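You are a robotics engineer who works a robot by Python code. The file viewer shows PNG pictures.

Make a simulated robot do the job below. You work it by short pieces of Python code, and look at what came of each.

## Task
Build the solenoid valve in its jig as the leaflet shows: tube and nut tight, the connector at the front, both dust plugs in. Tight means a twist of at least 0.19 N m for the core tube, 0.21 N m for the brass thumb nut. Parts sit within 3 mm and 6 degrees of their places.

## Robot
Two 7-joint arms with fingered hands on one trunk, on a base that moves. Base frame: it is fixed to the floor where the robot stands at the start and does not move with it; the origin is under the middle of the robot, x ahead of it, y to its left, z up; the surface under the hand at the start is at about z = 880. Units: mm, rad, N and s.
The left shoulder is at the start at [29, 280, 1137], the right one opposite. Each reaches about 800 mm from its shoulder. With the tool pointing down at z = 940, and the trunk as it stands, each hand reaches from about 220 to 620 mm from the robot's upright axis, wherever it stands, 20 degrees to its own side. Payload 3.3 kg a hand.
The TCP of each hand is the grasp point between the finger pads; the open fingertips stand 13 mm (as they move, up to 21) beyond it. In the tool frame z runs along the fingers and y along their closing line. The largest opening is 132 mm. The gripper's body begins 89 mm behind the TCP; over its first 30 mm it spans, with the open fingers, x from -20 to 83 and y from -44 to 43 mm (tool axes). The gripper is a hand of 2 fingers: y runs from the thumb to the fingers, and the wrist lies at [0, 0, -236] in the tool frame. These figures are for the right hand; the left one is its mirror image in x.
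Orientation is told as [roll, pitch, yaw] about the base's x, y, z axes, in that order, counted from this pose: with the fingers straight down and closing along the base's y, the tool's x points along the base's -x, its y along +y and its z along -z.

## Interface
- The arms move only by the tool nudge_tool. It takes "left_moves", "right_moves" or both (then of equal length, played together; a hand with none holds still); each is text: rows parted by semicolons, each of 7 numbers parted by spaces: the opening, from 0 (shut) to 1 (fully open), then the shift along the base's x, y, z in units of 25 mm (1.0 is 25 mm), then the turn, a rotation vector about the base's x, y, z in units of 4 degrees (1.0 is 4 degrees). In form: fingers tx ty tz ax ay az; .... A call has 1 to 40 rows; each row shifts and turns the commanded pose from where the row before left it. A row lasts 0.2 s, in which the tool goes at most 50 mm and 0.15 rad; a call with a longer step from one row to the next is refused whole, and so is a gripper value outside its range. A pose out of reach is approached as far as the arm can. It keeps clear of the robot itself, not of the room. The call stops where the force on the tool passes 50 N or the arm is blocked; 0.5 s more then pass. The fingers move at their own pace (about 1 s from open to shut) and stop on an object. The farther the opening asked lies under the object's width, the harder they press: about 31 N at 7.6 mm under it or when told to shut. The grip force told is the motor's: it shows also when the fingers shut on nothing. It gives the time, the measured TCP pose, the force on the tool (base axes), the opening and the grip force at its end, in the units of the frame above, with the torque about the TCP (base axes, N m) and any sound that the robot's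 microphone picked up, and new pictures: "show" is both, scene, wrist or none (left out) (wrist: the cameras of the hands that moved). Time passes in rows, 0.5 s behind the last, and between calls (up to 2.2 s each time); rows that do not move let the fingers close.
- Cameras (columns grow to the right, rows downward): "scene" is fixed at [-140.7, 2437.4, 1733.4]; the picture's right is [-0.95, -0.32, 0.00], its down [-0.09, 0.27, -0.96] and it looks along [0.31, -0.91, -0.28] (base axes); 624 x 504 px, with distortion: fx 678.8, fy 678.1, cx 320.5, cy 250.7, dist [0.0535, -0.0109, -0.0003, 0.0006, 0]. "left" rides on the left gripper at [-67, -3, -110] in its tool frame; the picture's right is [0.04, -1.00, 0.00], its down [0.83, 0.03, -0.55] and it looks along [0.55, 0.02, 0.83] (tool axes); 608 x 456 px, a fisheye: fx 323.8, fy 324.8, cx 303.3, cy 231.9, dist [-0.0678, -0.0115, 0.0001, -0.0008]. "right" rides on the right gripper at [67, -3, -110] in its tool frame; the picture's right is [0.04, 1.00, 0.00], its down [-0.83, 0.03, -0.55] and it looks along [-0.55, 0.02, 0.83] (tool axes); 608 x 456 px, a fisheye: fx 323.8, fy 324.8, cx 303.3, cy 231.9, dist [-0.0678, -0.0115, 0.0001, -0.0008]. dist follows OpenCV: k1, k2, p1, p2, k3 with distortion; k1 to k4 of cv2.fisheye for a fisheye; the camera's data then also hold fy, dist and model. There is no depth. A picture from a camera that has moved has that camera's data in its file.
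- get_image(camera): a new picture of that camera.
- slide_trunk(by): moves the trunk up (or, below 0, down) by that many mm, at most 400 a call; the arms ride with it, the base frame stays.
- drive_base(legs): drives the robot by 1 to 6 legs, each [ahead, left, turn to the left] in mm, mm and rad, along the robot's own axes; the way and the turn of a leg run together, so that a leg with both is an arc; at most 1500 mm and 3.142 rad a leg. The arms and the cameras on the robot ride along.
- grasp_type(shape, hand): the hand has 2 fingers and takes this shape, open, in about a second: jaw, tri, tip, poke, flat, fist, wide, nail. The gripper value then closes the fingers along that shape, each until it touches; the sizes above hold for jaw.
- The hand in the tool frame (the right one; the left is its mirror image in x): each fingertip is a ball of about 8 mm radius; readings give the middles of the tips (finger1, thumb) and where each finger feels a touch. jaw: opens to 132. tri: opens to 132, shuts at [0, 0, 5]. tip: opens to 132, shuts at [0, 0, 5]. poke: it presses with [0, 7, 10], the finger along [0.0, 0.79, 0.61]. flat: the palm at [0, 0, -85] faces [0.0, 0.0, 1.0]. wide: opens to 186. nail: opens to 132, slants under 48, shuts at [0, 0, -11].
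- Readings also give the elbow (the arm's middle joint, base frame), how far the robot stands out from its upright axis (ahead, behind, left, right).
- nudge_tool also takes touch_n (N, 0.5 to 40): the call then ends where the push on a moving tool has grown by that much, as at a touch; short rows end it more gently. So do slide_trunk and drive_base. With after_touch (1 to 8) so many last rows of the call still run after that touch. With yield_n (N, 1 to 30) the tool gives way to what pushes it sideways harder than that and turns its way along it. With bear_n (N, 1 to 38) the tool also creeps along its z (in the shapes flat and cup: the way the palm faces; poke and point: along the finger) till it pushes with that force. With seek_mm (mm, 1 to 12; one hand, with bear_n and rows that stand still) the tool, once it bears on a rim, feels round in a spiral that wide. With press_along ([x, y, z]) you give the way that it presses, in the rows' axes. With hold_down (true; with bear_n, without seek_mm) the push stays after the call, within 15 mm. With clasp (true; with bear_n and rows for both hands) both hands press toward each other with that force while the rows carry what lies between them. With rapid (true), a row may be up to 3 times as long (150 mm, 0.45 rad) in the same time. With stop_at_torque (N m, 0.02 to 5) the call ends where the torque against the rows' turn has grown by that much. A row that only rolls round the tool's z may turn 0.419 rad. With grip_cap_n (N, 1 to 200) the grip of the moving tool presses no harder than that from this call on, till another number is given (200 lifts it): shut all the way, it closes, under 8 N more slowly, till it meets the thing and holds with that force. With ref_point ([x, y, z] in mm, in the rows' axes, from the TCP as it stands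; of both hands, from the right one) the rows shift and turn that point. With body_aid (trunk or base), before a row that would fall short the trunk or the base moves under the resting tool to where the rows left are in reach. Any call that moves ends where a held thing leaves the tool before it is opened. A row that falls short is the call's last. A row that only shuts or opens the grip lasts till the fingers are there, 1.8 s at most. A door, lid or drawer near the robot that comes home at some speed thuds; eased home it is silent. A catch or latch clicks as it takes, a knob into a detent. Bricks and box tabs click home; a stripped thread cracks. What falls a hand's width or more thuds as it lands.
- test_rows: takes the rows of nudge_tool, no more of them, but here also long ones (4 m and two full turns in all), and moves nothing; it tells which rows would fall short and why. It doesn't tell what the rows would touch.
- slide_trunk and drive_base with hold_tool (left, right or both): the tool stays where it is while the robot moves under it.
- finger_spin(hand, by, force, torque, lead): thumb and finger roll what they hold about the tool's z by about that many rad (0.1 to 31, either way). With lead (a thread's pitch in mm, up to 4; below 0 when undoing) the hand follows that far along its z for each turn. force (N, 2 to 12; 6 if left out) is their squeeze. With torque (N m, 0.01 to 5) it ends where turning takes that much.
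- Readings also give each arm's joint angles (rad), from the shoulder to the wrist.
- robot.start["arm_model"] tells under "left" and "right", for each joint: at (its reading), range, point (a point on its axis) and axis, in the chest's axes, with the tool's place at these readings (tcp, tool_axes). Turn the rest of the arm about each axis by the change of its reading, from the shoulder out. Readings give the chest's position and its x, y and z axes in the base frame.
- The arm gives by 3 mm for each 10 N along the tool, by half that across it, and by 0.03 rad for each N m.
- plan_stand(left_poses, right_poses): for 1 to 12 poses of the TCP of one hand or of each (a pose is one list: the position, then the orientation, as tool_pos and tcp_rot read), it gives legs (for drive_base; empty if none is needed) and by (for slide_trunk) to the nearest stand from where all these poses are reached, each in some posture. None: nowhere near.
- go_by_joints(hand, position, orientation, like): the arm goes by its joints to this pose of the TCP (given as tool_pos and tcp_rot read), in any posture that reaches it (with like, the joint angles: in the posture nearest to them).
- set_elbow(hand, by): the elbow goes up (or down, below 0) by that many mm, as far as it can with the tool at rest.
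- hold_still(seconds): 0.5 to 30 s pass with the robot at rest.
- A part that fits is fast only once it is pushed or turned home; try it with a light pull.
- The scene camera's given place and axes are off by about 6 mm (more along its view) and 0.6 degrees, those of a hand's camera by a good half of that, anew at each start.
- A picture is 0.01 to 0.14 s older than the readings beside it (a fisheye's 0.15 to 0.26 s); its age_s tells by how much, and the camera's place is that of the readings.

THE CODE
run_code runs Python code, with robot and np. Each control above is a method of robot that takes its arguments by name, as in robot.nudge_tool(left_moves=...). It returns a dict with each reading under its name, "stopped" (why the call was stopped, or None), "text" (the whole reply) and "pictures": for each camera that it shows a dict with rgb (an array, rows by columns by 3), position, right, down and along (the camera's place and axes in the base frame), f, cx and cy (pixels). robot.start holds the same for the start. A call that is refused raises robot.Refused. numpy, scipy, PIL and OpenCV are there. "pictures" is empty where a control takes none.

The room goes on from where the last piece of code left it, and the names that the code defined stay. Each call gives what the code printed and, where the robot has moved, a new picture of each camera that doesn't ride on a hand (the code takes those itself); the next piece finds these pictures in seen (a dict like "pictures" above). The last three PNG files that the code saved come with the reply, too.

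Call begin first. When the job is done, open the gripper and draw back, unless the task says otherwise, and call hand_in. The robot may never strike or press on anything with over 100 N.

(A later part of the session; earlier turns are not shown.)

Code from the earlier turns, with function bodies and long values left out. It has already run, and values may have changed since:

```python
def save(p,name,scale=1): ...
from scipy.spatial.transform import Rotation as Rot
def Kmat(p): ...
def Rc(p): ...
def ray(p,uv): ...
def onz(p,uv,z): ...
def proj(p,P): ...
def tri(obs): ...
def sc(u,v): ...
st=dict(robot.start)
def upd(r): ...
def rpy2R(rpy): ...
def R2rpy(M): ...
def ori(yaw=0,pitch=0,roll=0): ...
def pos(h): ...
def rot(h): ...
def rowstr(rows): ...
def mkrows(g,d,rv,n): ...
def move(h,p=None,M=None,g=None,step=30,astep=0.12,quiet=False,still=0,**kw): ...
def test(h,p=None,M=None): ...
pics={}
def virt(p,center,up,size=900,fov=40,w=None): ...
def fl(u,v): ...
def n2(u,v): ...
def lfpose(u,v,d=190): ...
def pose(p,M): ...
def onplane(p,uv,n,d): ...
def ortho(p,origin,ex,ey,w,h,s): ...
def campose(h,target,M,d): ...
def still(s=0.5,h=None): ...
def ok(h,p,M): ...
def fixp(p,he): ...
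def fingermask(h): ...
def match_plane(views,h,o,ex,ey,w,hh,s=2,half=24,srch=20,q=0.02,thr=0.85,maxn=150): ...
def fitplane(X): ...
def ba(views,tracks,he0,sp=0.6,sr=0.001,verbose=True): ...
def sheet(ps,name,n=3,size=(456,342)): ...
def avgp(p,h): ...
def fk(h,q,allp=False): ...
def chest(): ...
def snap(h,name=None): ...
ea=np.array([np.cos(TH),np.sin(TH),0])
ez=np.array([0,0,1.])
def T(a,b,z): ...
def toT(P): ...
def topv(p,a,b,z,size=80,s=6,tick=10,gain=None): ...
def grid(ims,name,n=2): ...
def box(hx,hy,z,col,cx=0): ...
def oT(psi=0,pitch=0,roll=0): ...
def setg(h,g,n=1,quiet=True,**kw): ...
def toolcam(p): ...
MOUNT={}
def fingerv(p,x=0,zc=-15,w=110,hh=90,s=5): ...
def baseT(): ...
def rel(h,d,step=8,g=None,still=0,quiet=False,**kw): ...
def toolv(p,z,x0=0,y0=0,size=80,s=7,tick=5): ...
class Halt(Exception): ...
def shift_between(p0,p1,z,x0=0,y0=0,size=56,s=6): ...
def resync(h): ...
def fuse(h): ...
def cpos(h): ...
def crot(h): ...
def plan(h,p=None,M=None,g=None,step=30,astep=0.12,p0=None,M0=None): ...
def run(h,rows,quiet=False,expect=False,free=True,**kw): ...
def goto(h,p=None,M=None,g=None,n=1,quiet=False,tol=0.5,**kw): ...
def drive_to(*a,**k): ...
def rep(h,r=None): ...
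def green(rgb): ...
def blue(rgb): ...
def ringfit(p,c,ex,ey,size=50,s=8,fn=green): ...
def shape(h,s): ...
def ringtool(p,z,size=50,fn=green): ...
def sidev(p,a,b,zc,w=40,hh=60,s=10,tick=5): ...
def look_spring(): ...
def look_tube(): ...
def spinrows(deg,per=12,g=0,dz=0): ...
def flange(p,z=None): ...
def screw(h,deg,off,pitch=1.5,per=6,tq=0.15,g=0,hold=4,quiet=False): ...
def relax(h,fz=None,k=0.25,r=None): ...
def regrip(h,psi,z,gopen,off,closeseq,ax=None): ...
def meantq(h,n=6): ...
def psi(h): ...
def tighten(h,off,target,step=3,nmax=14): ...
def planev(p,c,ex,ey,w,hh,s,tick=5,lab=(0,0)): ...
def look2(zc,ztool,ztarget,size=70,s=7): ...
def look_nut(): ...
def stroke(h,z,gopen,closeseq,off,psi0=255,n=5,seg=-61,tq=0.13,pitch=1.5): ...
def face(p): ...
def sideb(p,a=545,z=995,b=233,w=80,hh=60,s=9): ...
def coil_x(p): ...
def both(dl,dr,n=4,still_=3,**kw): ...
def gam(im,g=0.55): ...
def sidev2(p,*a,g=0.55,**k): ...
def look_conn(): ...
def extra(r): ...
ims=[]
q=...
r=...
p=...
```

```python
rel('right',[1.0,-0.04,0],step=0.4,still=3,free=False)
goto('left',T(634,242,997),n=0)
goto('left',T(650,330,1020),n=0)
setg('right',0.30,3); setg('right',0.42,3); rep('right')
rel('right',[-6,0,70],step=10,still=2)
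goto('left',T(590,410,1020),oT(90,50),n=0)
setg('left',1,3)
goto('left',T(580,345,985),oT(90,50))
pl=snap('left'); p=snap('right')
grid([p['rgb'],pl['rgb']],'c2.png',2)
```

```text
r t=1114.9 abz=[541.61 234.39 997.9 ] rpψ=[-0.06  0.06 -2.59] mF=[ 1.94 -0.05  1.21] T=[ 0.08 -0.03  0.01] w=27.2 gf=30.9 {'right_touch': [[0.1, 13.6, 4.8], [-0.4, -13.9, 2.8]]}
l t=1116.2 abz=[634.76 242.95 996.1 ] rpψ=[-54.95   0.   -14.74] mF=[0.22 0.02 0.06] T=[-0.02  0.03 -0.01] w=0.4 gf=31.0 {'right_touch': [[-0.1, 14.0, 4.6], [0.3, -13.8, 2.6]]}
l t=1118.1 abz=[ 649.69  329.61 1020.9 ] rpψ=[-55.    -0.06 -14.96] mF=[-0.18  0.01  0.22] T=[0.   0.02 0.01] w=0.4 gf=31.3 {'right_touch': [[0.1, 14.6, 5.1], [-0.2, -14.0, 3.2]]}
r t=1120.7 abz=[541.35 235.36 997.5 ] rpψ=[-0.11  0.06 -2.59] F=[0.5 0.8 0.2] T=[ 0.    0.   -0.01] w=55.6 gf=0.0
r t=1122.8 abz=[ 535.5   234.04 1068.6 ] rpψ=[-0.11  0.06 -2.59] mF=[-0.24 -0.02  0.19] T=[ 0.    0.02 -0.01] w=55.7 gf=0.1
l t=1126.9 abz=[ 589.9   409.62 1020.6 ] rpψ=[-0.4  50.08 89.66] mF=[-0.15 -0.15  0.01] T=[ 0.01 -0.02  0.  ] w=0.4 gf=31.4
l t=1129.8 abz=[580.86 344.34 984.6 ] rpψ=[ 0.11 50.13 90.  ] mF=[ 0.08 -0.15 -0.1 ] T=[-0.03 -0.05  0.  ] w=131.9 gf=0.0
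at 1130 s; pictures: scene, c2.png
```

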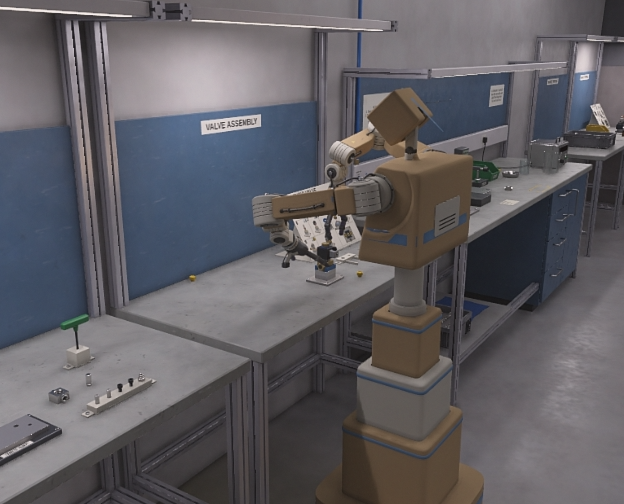

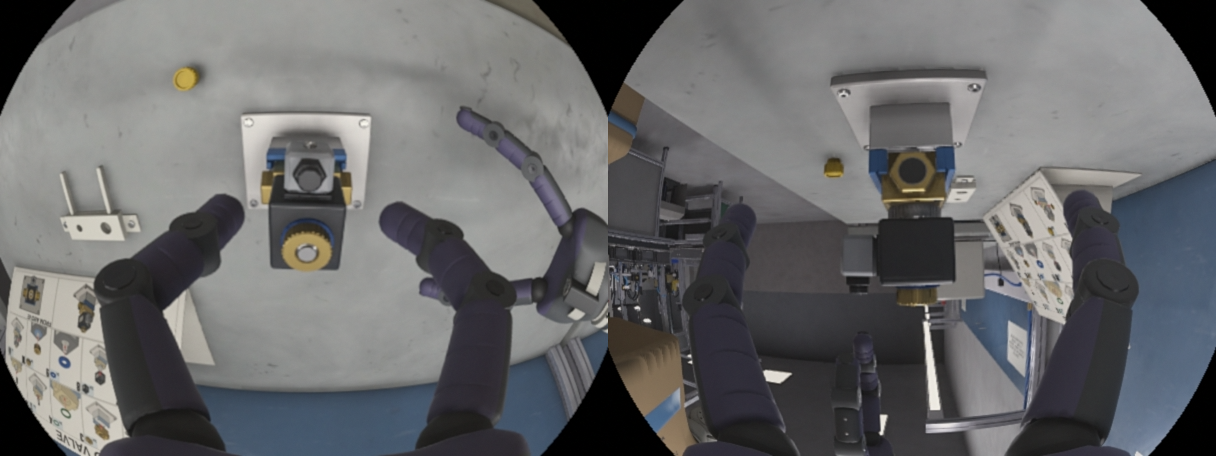

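```python
pl=snap('left','after_conn')
a=sidev2(pl,570,246,995,90,80,9); b=sidev2(pl,580,266,945,90,80,9)
grid([a,b],'c1.png',2)
```

```text
at 1130 s; pictures: c1.png
```

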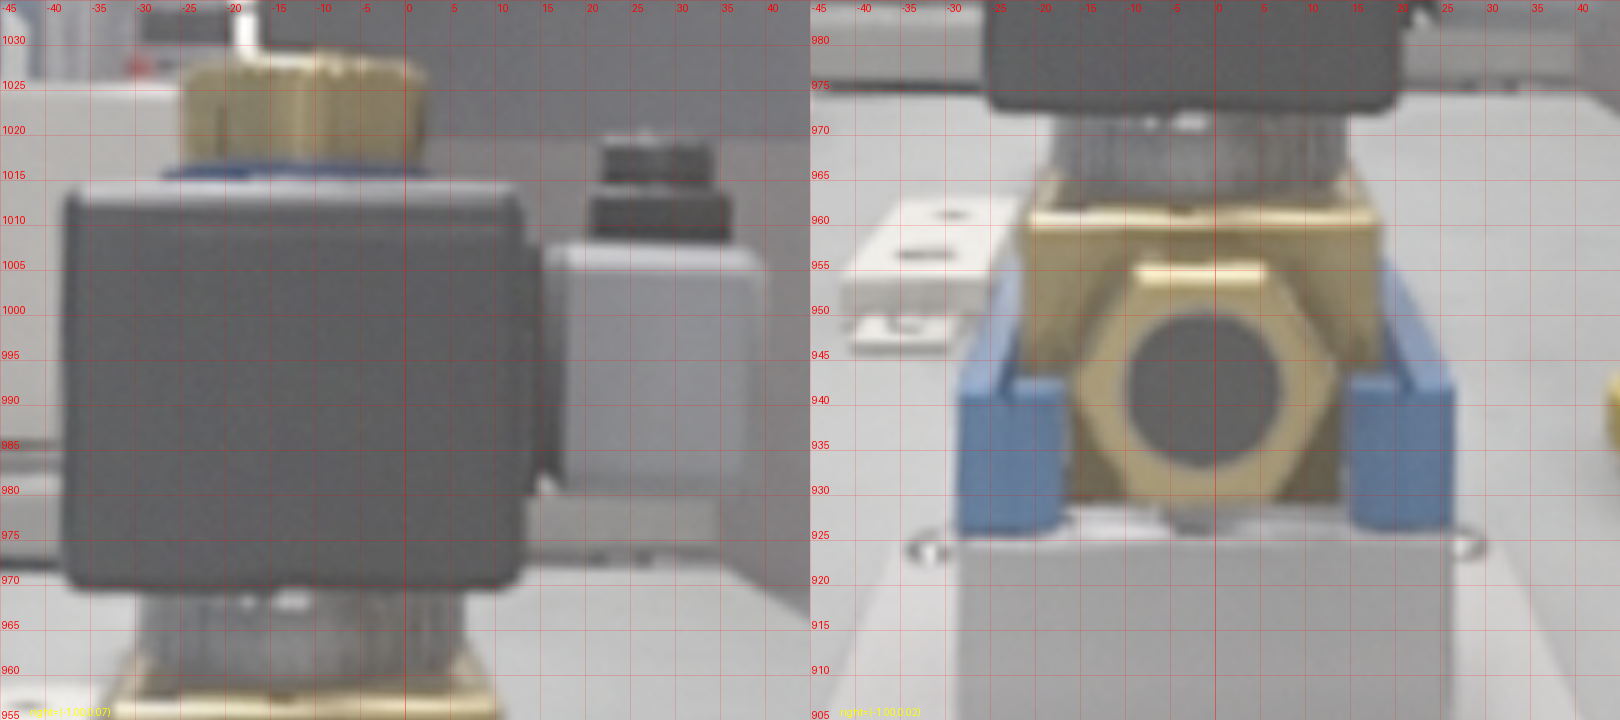

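```python
print(st['right_joint angles'], robot.start['arm_model']['right'].keys() if hasattr(robot.start['arm_model']['right'],'keys') else '')
am=robot.start['arm_model']['right']
print(am)
for psi in (-90,-60,180,225,270):
    print(psi, end=' '); print(ok('right',T(489.5,124,896),oT(psi,45)))
print('ins'); print(ok('right',T(580,188,942),oT(90,-45)))
```

```text
[1.991, 0.145, -1.906, 1.763, -1.229, 0.349, 1.641] dict_keys(['at', 'range', 'point', 'axis', 'slides', 'tcp', 'tool_axes'])
{'at': [2.63056, -0.12898, -2.26003, 1.14563, -1.46677, 1.22208, 0.94702], 'range': [[-1.15192, 2.96706], [-0.40143, 2.56563], [-2.56563, 2.56563], [0.03491, 2.51327], [-1.46608, 1.46608], [-2.00713, 2.00713], [-3.00197, 3.00197]], 'point': [[16.0, -214.8, 0.7], [16.0, -280.9, 0.7], [58.1, -269.7, 76.4], [170.7, -221.9, 241.9], [308.1, -79.0, 268.3], [363.3, -117.8, 246.9], [366.0, -117.9, 192.0]], 'axis': [[0.0, -1.0, -0.0006], [0.8739, 0.0003, -0.4861], [0.482, 0.1281, 0.8667], [-0.7142, 0.6305, 0.304], [0.2297, -0.1991, 0.9527], [0.5835, 0.8116, 0.0289], [0.0502, -0.0005, -0.9987]], 'slides': [False, False, False, False, False, False, False], 'tcp': [375.1, -118.0, 10.8], 'tool_axes': [[-0.9987, 0.0, -0.0502], [0.0, 1.0, -0.0005], [0.0502, -0.0005, -0.9987]]}
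-90 True
-60 True
180 True
225 True
270 True
ins
True
at 1130 s; pictures: scene
```

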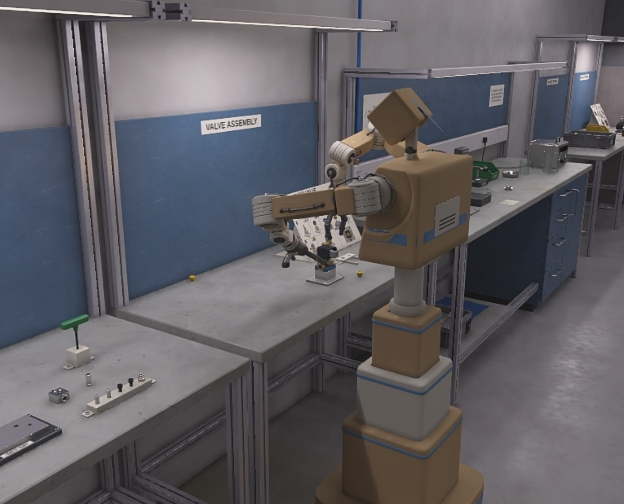

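```python
goto('right',T(520,110,1060),n=0)
print(ok('right',T(560,100,1000),oT(88,-45)))
goto('right',T(560,100,1000),oT(88,-45),n=0)
p0=snap('right','rp0')
goto('right',T(579,150,950),oT(88,-45))
p1=snap('right','rp1')
print(st['right_joint angles'])
grid([p0['rgb'],p1['rgb']],'c2.png',2)
grid([sidev2(p0,579,198,942,60,60,10),sidev2(p1,579,198,942,60,60,10)],'c1.png',2)
```

```text
r t=1131.5 abz=[ 518.3   108.86 1058.9 ] rpψ=[-0.17  0.11 -2.53] mF=[-0.07 -0.2  -0.01] T=[-0.01 -0.01  0.  ] w=55.7 gf=0.1
True
r t=1135.7 abz=[560.66 100.16 998.8 ] rpψ=[  0.11 -45.21  87.82] mF=[ 0.14 -0.18 -0.09] T=[-0.   -0.03 -0.02] w=55.7 gf=0.2
r t=1137.5 abz=[578.77 149.62 950.6 ] rpψ=[  0.06 -44.92  88.17] mF=[ 0.29  0.15 -0.16] T=[ 0.    0.   -0.01] w=55.7 gf=0.1
[1.499, 0.826, -2.093, 1.55, -0.408, 0.508, -0.681]
at 1138 s; pictures: scene, c2.png, c1.png
```

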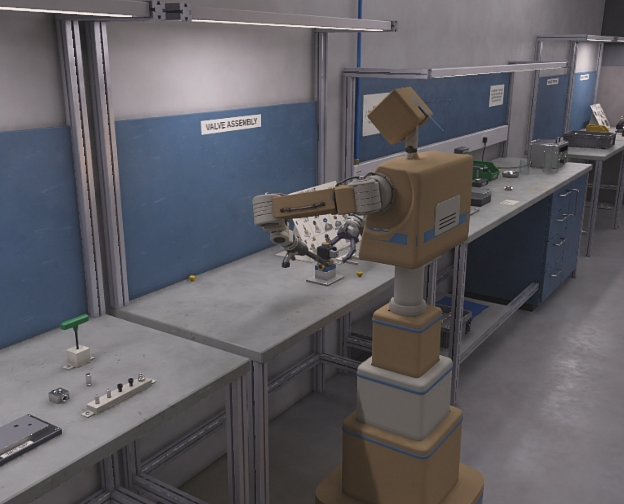

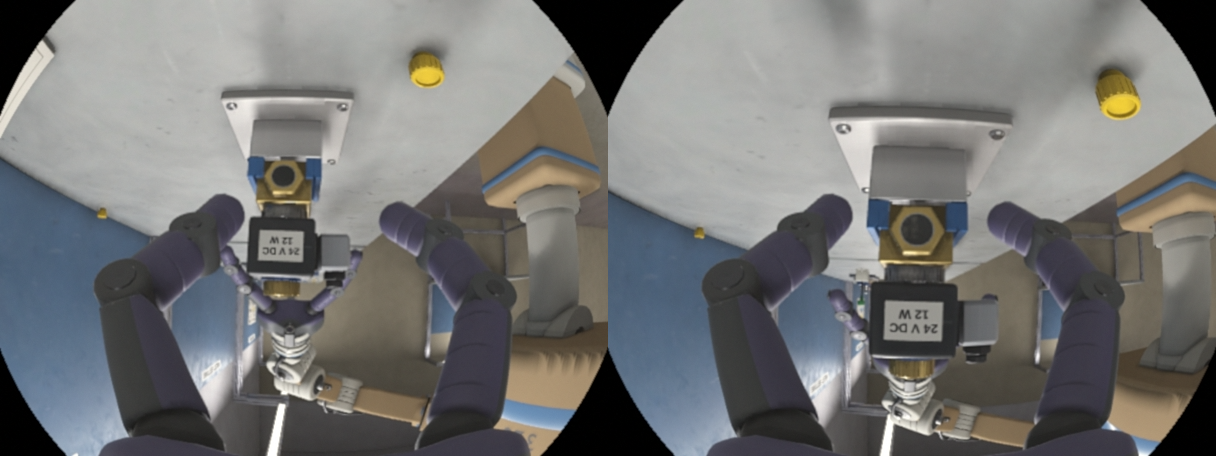

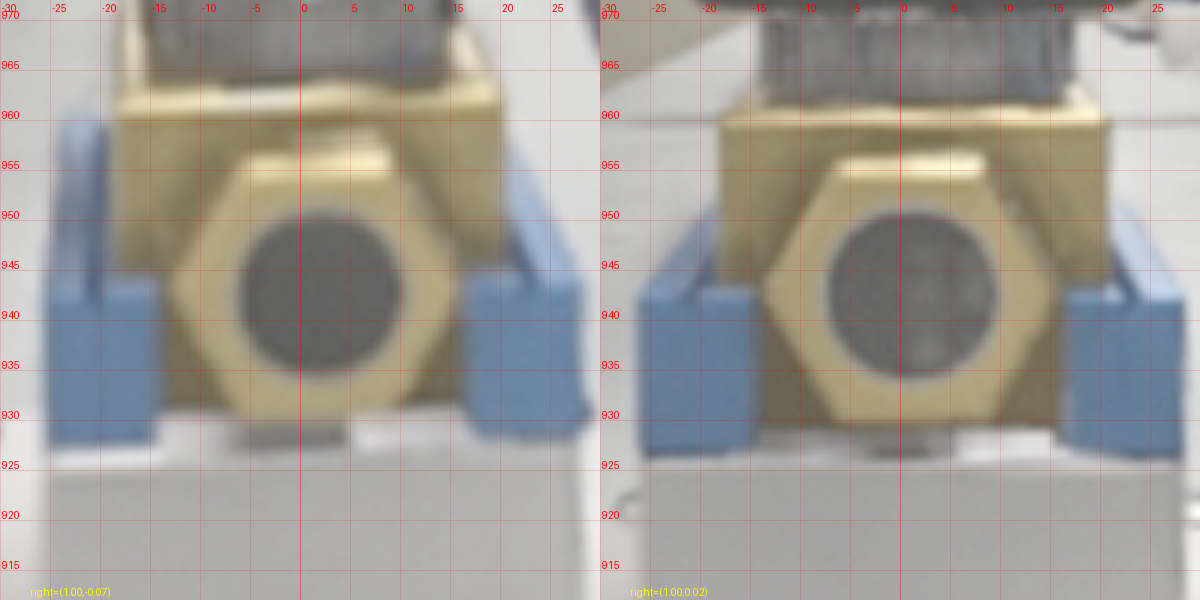

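```python
goto('right',T(520,80,980),n=0)
M0=crot('right')
for k in (1,2,3):
    Mk=M0@Rot.from_rotvec([0,0,np.radians(60*k)]).as_matrix()
    goto('right',None,Mk,n=0,astep=0.2,quiet=True)
goto('right',T(489.5,80,945),oT(-90,45))
print(st['right_joint angles'])
p=snap('right','pa0')
grid([p['rgb']],'c2.png',1)
grid([topv(p,489.5,124,901,50,12,5),topv(p,489.5,124,889,50,12,5)],'c1.png',2)
```

```text
r t=1138.9 abz=[518.36  79.64 980.3 ] rpψ=[ -0.06 -44.92  88.17] mF=[-0.57 -0.58  0.24] T=[-0.03  0.    0.03] w=55.7 gf=0.1
r t=1145.3 abz=[489.43  79.64 943.3 ] rpψ=[  0.06  45.38 269.98] mF=[ 0.08  0.18 -0.05] T=[-0.03 -0.01  0.01] w=55.7 gf=0.0
[1.283, 1.194, -1.806, 1.787, -0.665, 0.461, 2.173]
at 1145 s; pictures: scene, c2.png, c1.png
```

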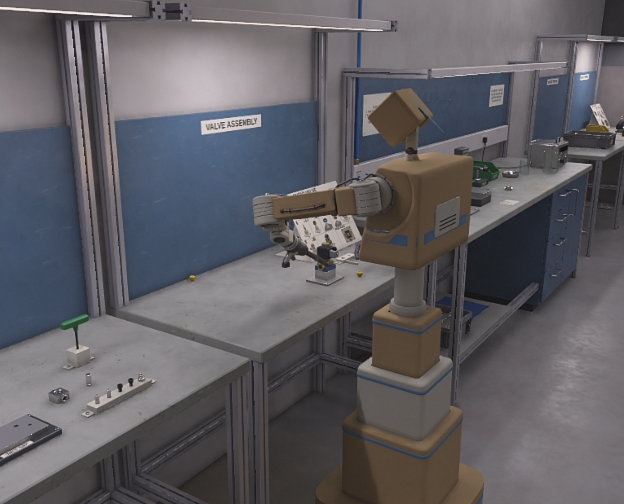

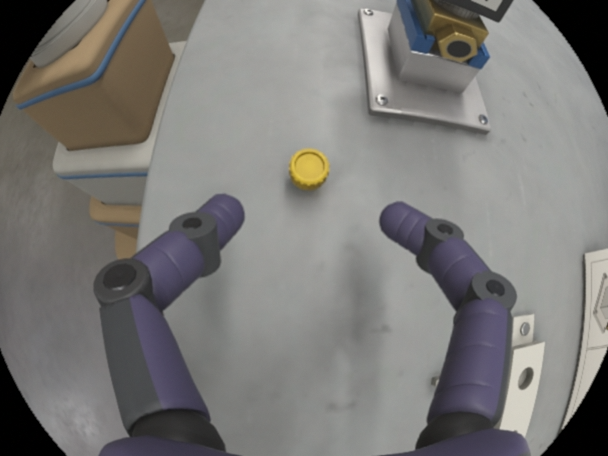

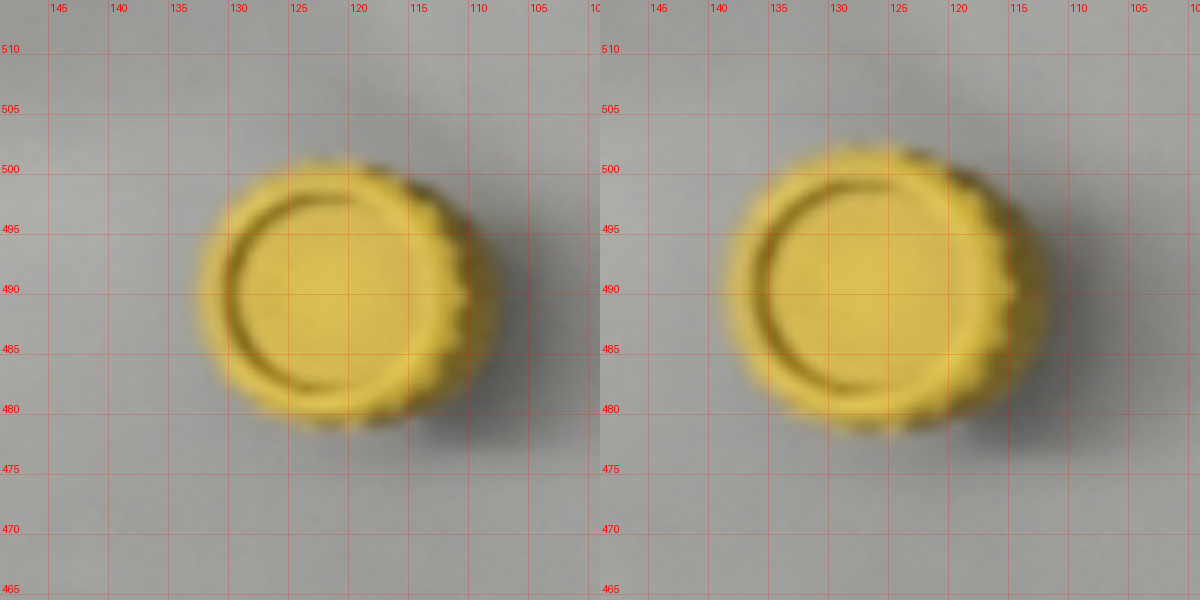

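```python
goto('right',T(490,112,930),oT(-90,45),g=0.34)
p2=snap('right','pa1')
ims=[topv(pp,490,123,900,40,12,5) for pp in (pics['pa0'],p2,pics['rp0'],pics['rp1'])]
grid(ims,'c1.png',4)
grid([sidev2(pics['rp1'],490,122.5,893,40,40,12),sidev2(pics['rp0'],490,122.5,893,40,40,12),sidev2(pics['after_conn'],490,122.5,893,40,40,12)],'c2.png',3)
```

```text
r t=1146.3 abz=[490.74 111.5  930.2 ] rpψ=[  0.29  44.92 -89.79] mF=[-0.2   0.13 -0.38] T=[-0.02 -0.01  0.01] w=43.9 gf=0.0
at 1146 s; pictures: scene, c1.png, c2.png
```

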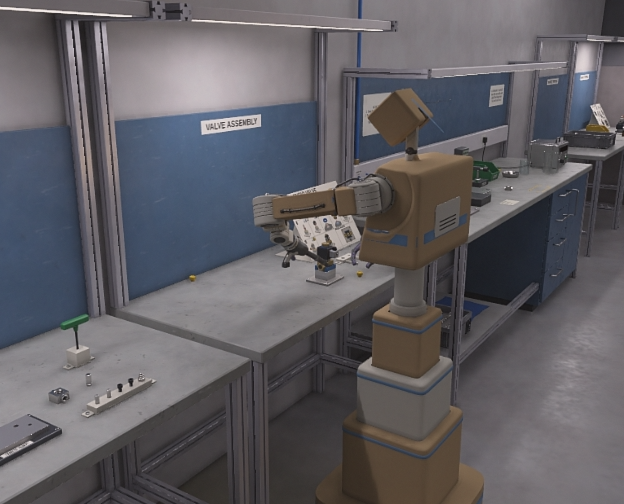

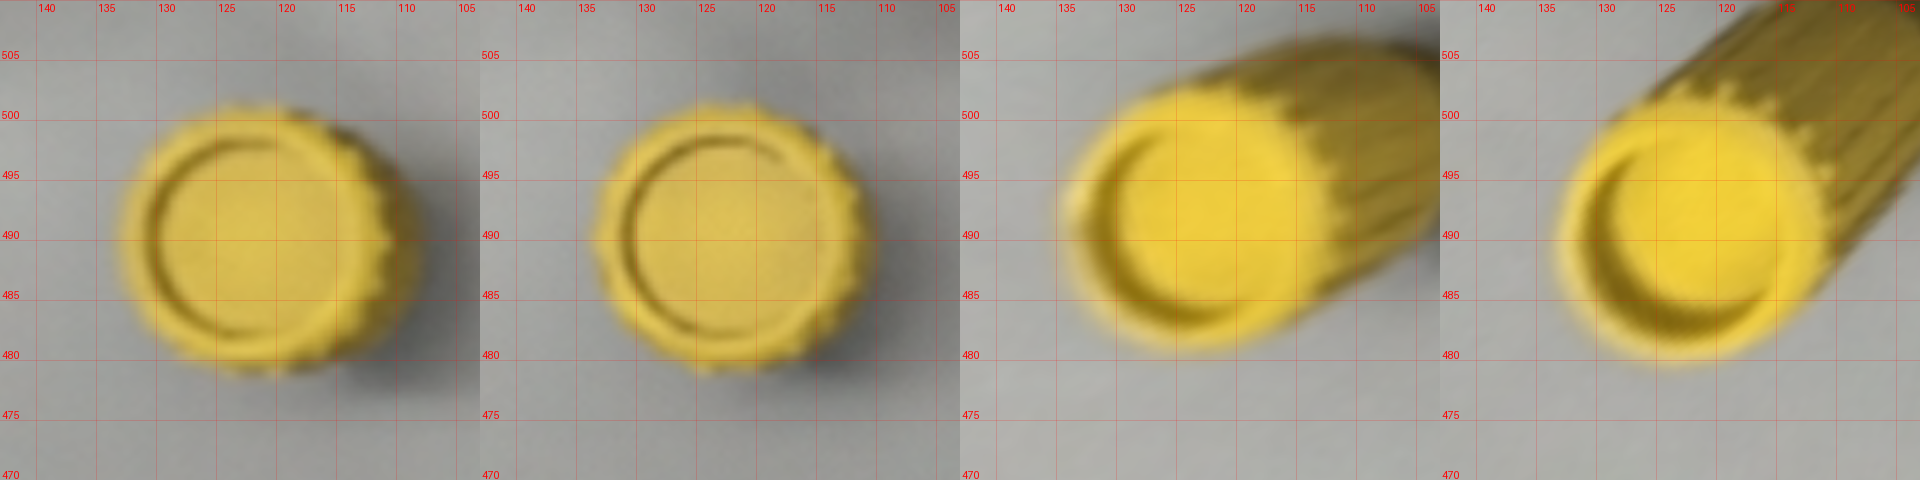

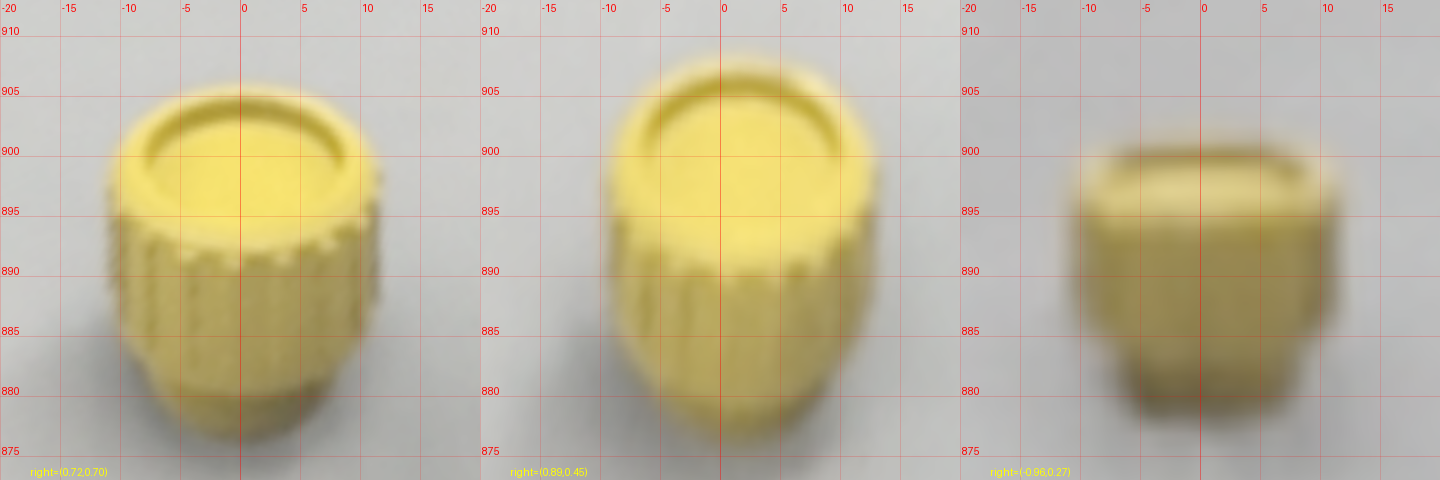

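```python
setg('right',0.27,3)
goto('right',T(490.2,119.8,908),oT(-90,45))
goto('right',T(490.2,120,897.2),oT(-90,45),step=4)
p=snap('right','pa2'); pl=snap('left')
print(st['right_fingertips'], 'cam',toT(p['position']-p['R']@MOUNT['right'][0]))
grid([topv(p,490,123,899.5,70,9,5),topv(p,490,123,894.5,70,9,5),sidev2(pl,490,122.5,895,70,70,9)],'c1.png',3)
```

```text
r t=1148.0 abz=[490.44 119.79 906.9 ] rpψ=[ -0.06  45.03 269.98] mF=[-0.21  0.33 -0.86] T=[-0.03 -0.02 -0.03] w=34.5 gf=0.2
r t=1149.0 abz=[490.88 119.29 897.5 ] rpψ=[ -0.06  45.03 269.98] mF=[ 0.01  0.62 -0.15] T=[-0.    0.01  0.03] w=34.5 gf=0.1
[[0.1, 25.1, 4.8], [-0.3, -26.2, 4.8]] cam [490.6  119.81 897.72]
at 1149 s; pictures: scene, c1.png
```

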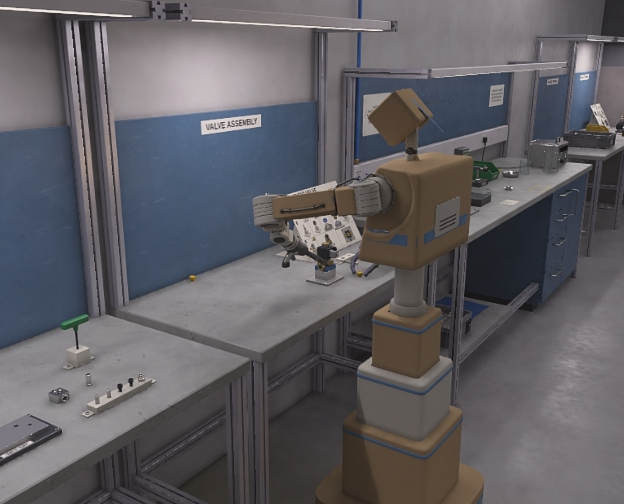

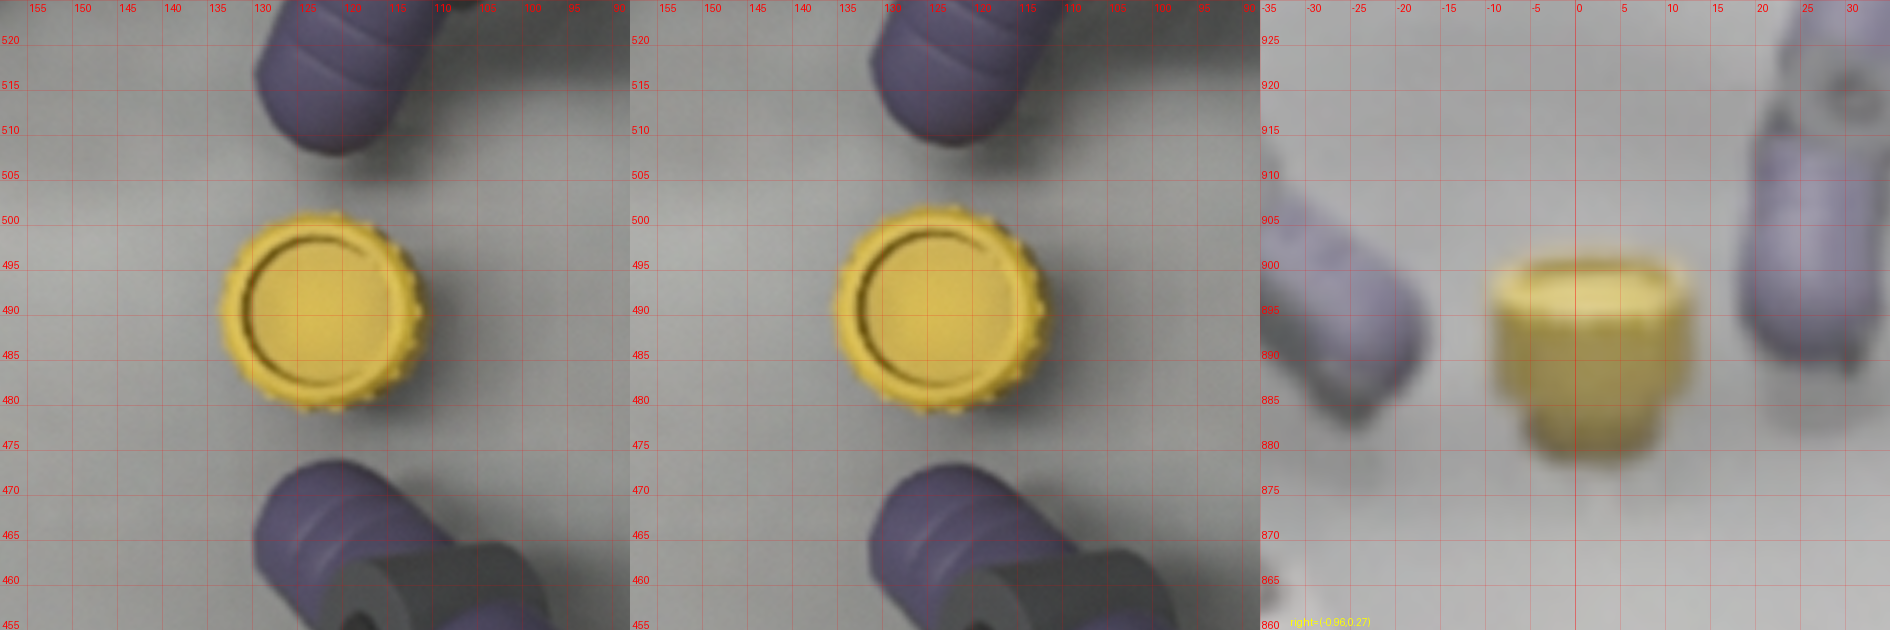

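```python
run('right',[[0,0,0,0,0,0,0]]*3,grip_cap_n=6)
p=snap('right'); a=topv(p,490,123,899.5,50,10,5)
run('right',[[0,0,0,0,0,0,0]]*3,grip_cap_n=22)
p=snap('right'); b=topv(p,490,123,899.5,50,10,5); print(st['right_fingertips'])
rel('right',[0,0,25],step=5,still=2)
p=snap('right','pa3'); pl=snap('left'); c=topv(p,490,123,924.5,50,10,5)
grid([a,b,c,sidev2(pl,490,122.5,918,50,50,10)],'c1.png',4)
```

```text
r t=1150.6 abz=[490.93 119.09 897.6 ] rpψ=[ -0.06  45.03 269.98] mF=[-0.23 -0.06  0.06] T=[-0.01  0.02 -0.01] w=17.7 gf=6.3 {'right_touch': [[-0.7, 12.0, 5.4], [0.1, -11.1, 4.7]]}
r t=1151.4 abz=[490.93 119.09 897.6 ] rpψ=[ -0.06  45.03 269.98] mF=[-0.07 -0.1   0.01] T=[ 0.01 -0.01 -0.01] w=17.5 gf=21.9 {'right_touch': [[-0.3, 11.8, 5.3], [-0.3, -9.8, 3.8]]}
[[0.4, 17.1, 5.4], [0.5, -15.8, 4.6]]
r t=1152.9 abz=[490.56 120.13 921.9 ] rpψ=[  0.06  45.03 269.98] mF=[-0.34 -0.11  0.34] T=[-0.04 -0.02  0.01] w=17.5 gf=21.9 {'right_touch': [[-0.3, 11.4, 4.7], [0.3, -10.5, 4.0]]}
at 1153 s; pictures: scene, c1.png
```

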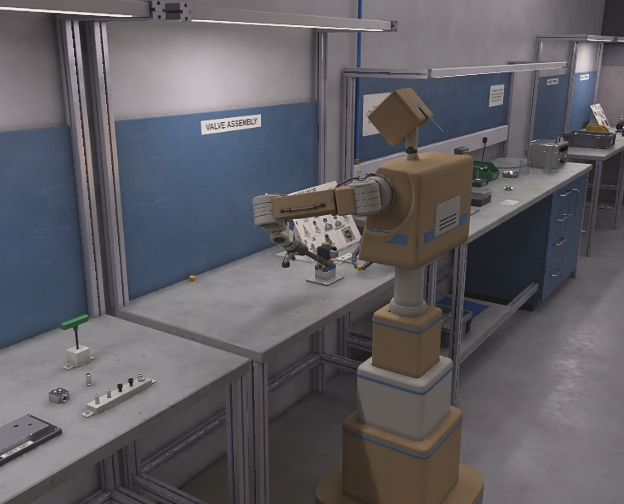

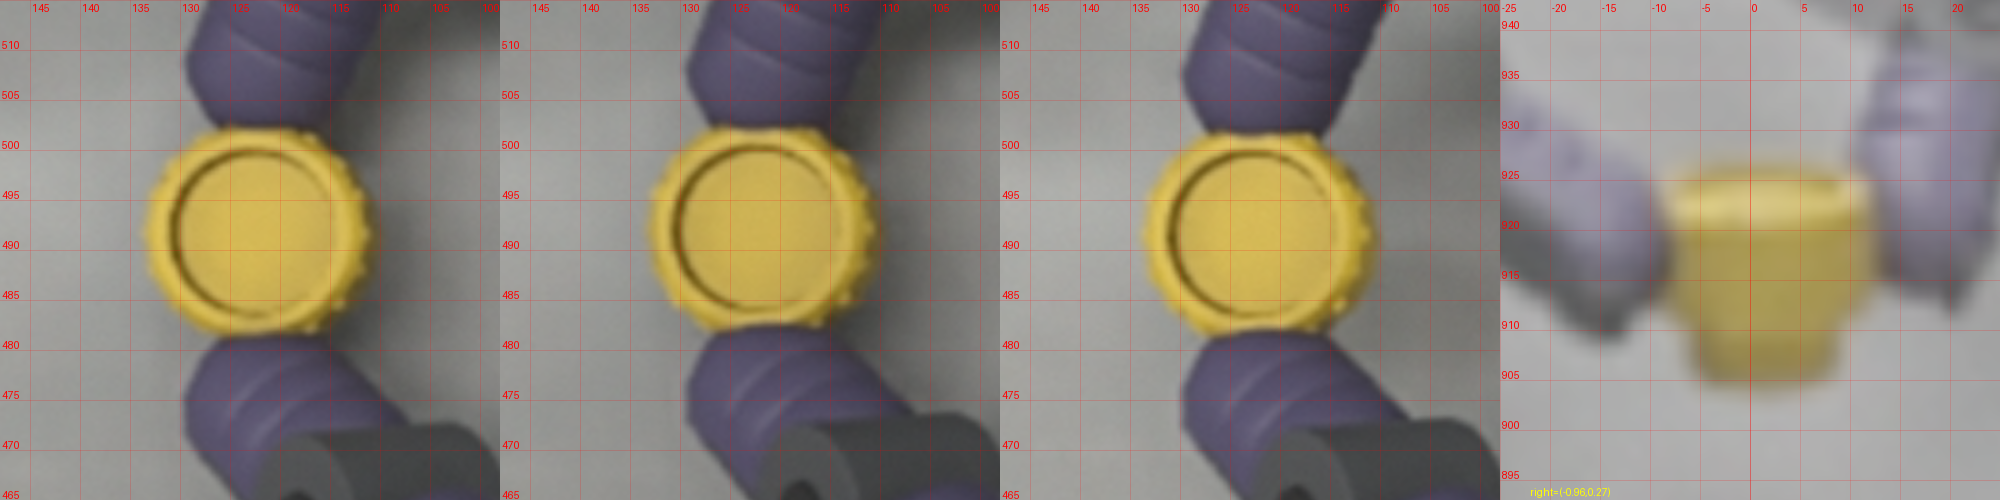

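```python
def plugv(p,d=0,size=50,s=10,sg=1):
    "view along the plug axis in the tool frame; d = depth beyond the head top"
    u=np.array([-sg*.7071,0,.7071]); c=np.array([sg*3.6,0,0.2])+d*u
    up=np.array([-sg*.7071,0,-.7071]); ex=np.cross(u,up)
    return planev(toolcam(p),c,ex,up,size,size,s)
a=plugv(pics['pa3'])
goto('right',T(520,90,975),n=0)
M0=crot('right')
for k in (1,2,3):
    Mk=M0@Rot.from_rotvec([0,0,-np.radians(60*k)]).as_matrix()
    goto('right',None,Mk,n=0,astep=0.15,quiet=True)
goto('right',T(578,140,950),oT(88.6,-45),n=0)
goto('right',T(579.6,168,945.2),oT(88.6,-45),step=8)
p=snap('right','pa4'); print('cam',toT(p['position']-p['R']@MOUNT['right'][0]))
grid([a,plugv(p),planev(p,T(580,198,942),ea,ez,50,50,10,lab=(580,942))],'c1.png',3)
grid([p['rgb']],'c2.png',1)
```

```text
r t=1154.4 abz=[520.62  89.63 975.9 ] rpψ=[ -0.06  45.03 269.98] mF=[ 0.09 -0.34  0.03] T=[-0.03  0.04 -0.01] w=17.5 gf=22.2 {'right_touch': [[-0.4, 11.8, 5.2], [-0.6, -10.4, 3.7]]}
r t=1161.5 abz=[577.97 142.39 949.9 ] rpψ=[  0.23 -44.92  88.51] mF=[ 0.45  0.12 -0.33] T=[-0.01 -0.   -0.05] w=17.7 gf=21.6 {'right_touch': [[0.1, 12.1, 5.1], [0.1, -9.8, 4.2]]}
r t=1163.6 abz=[578.41 169.27 944.6 ] rpψ=[ -0.23 -45.21  88.86] mF=[-0.45 -0.18 -0.13] T=[ 0.    0.02 -0.01] w=17.7 gf=21.7 {'right_touch': [[0.0, 11.6, 5.1], [-0.1, -9.7, 3.5]]}
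cam [578.85 168.84 944.17]
at 1164 s; pictures: scene, c1.png, c2.png
```

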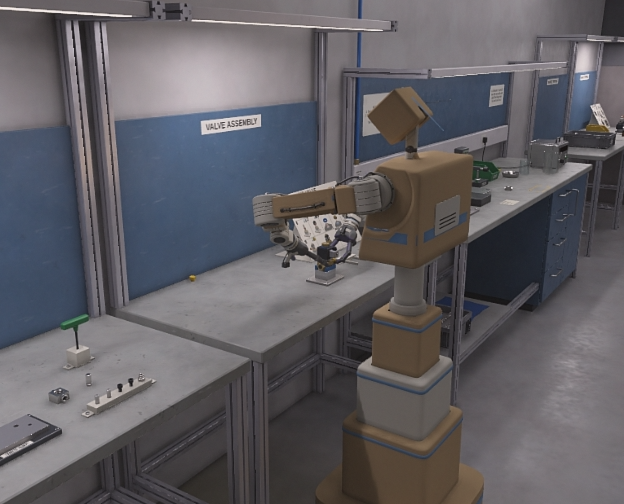

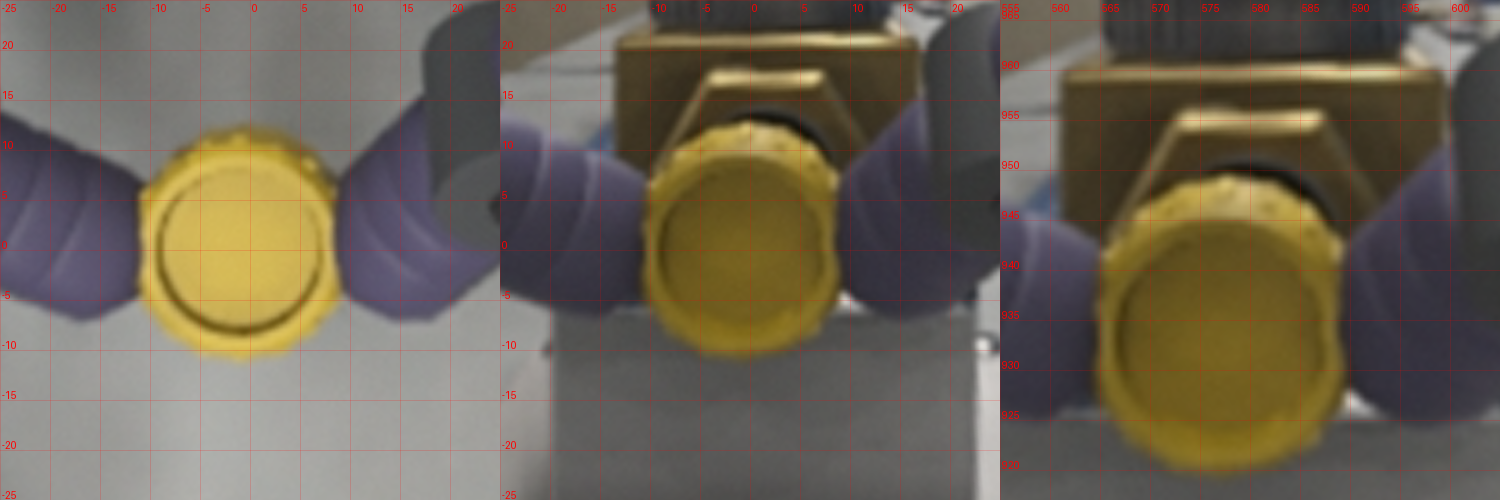

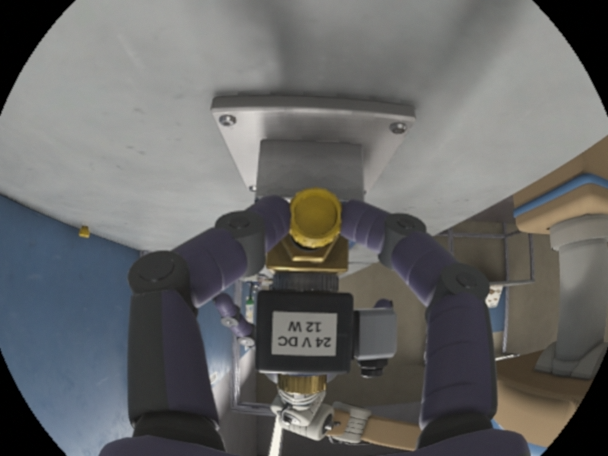

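```python
def hexhl(p,face=198,sg=1,c0=None):
    "port highlight (top edge of hexagon) in the plug frame"
    tcp=p['position']-p['R']@MOUNT[p['hand']][0]
    u=np.array([-sg*.7071,0,.7071]); c=np.array([sg*3.6,0,0.2]) if c0 is None else c0
    top=toT(tcp+p['R']@c); d=abs(face-top[1])
    up=np.array([-sg*.7071,0,-.7071]); ex=np.cross(u,up)
    im=ortho(toolcam(p),c+d*u+13*up,ex,up,30,8,10).astype(float).mean(2)
    m=np.clip(im-0.6*im.max(),0,None); ys,xs=np.mgrid[:im.shape[0],:im.shape[1]]
    row=(m*ys).sum()/m.sum(); prof=im[int(row)-3:int(row)+4].mean(0); k=np.where(prof>0.55*prof.max())[0]
    print('tcp',toT(tcp),'depth %.1f'%d,'port centre in plug frame: right %.1f up %.1f'%(((k[0]+k[-1])/2-150)/10,(40-row)/10),'w',(k[-1]-k[0])/10)
    return d
d=hexhl(pics['pa4'])
goto('right',T(580.6,177.5,945.2),oT(88.6,-45),step=3)
p=snap('right','pa5'); d=hexhl(p)
grid([plugv(p),plugv(p,d),plugv(p,12)],'c1.png',3)
```

```text
tcp [578.85 168.84 944.17] depth 31.6 port centre in plug frame: right 0.1 up 0.5 w 14.4
r t=1164.9 abz=[580.34 177.72 944.7 ] rpψ=[ -0.23 -45.21  88.86] mF=[-0.05 -0.11  0.24] T=[ 0.01 -0.01  0.02] w=17.7 gf=22.0 {'right_touch': [[0.3, 12.8, 4.8], [-0.2, -9.4, 4.1]]}
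tcp [580.45 177.54 944.87] depth 22.9 port centre in plug frame: right -0.6 up -0.2 w 14.2
at 1165 s; pictures: scene, c1.png
```

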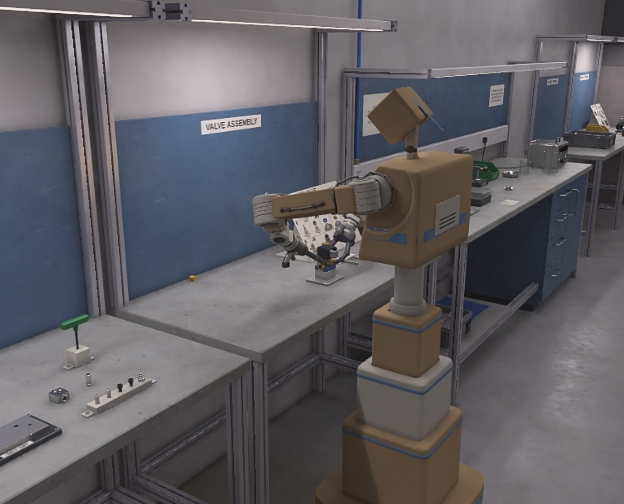

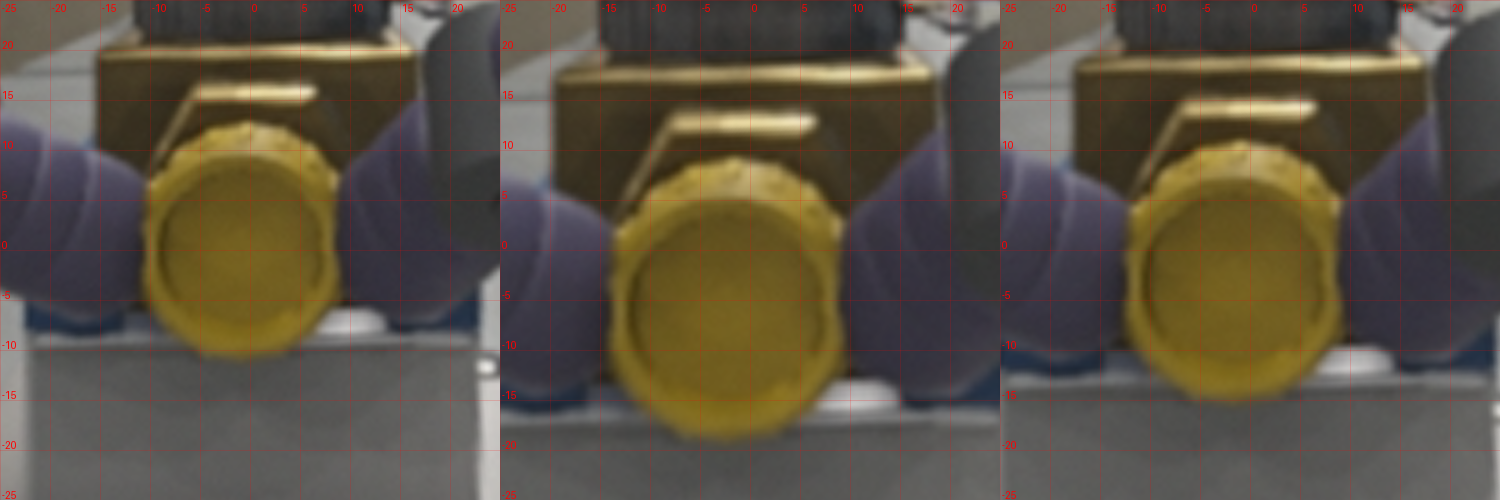

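```python
nb=np.array([np.sin(np.radians(1.4)),np.cos(np.radians(1.4)),0])
rel('right',[0.4,2.0,-0.1],step=1,still=2,free=False)
for i in range(6):
    r=rel('right',1.2*nb,step=0.6,still=3,free=False)
    p=snap('right'); d=hexhl(p)
    if abs(toT(r['right_mean force'])[1])>4: break
grid([plugv(p),plugv(p,d),plugv(p,12)],'c1.png',3)
```

```text
r t=1166.0 abz=[580.48 178.79 945.6 ] rpψ=[ -0.23 -45.21  88.86] mF=[-0.67 -0.53  0.81] T=[ 0.04 -0.01  0.  ] w=17.4 gf=21.7 {'right_touch': [[0.7, 12.0, 4.7], [0.7, -10.5, 3.9]]}
r t=1167.3 abz=[580.45 179.3  945.4 ] rpψ=[ -0.23 -45.21  88.86] mF=[-0.45 -0.93  1.3 ] T=[0.   0.   0.01] w=17.4 gf=21.9 {'right_touch': [[0.2, 11.7, 4.6], [0.5, -10.1, 4.2]]}
tcp [580.42 179.65 944.87] depth 20.7 port centre in plug frame: right -1.1 up -0.3 w 14.5
r t=1168.6 abz=[581.7  180.45 945.  ] rpψ=[ -0.23 -45.21  88.86] mF=[-1.   -1.42  0.85] T=[ 0.   -0.01  0.04] w=17.4 gf=21.6 {'right_touch': [[-0.8, 11.6, 5.1], [0.3, -9.0, 4.2]]}
tcp [581.07 180.53 944.56] depth 19.9 port centre in plug frame: right -0.8 up -0.3 w 14.3
r t=1169.9 abz=[579.53 181.65 946.1 ] rpψ=[ -0.23 -45.32  88.8 ] mF=[ 0.28 -2.97  0.37] T=[-0.02 -0.01 -0.03] w=17.4 gf=21.6 {'right_touch': [[-0.2, 11.5, 4.9], [-0.9, -9.8, 3.3]]}
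tcp [580.27 181.31 945.48] depth 19.1 port centre in plug frame: right -0.3 up 0.3 w 13.9
r t=1171.2 abz=[580.57 182.02 945.3 ] rpψ=[ -0.23 -45.32  88.8 ] mF=[-0.71 -3.38  1.19] T=[-0.01  0.01  0.01] w=17.7 gf=22.1 {'right_touch': [[0.7, 11.4, 4.6], [0.3, -10.2, 4.1]]}
tcp [580.97 181.8  944.88] depth 18.6 port centre in plug frame: right -0.9 up -0.5 w 14.2
r t=1172.5 abz=[580.43 183.74 945.5 ] rpψ=[ -0.4  -45.09  88.74] mF=[-0.3  -3.65  0.95] T=[ 0.02 -0.03  0.02] w=17.7 gf=22.0 {'right_touch': [[-0.2, 11.4, 4.9], [-0.3, -11.7, 4.3]]}
tcp [580.84 182.9  944.94] depth 17.5 port centre in plug frame: right -0.8 up -0.5 w 14.3
r t=1173.8 abz=[579.72 184.07 944.6 ] rpψ=[ -0.29 -45.09  88.74] mF=[-0.71 -5.29  1.04] T=[-0.02  0.    0.02] w=17.7 gf=22.2 {'right_touch': [[0.3, 11.8, 4.0], [-0.4, -9.9, 4.0]]}
tcp [580.6  184.37 944.99] depth 16.0 port centre in plug frame: right -0.9 up -0.8 w 14.5
at 1174 s; pictures: scene, c1.png
```

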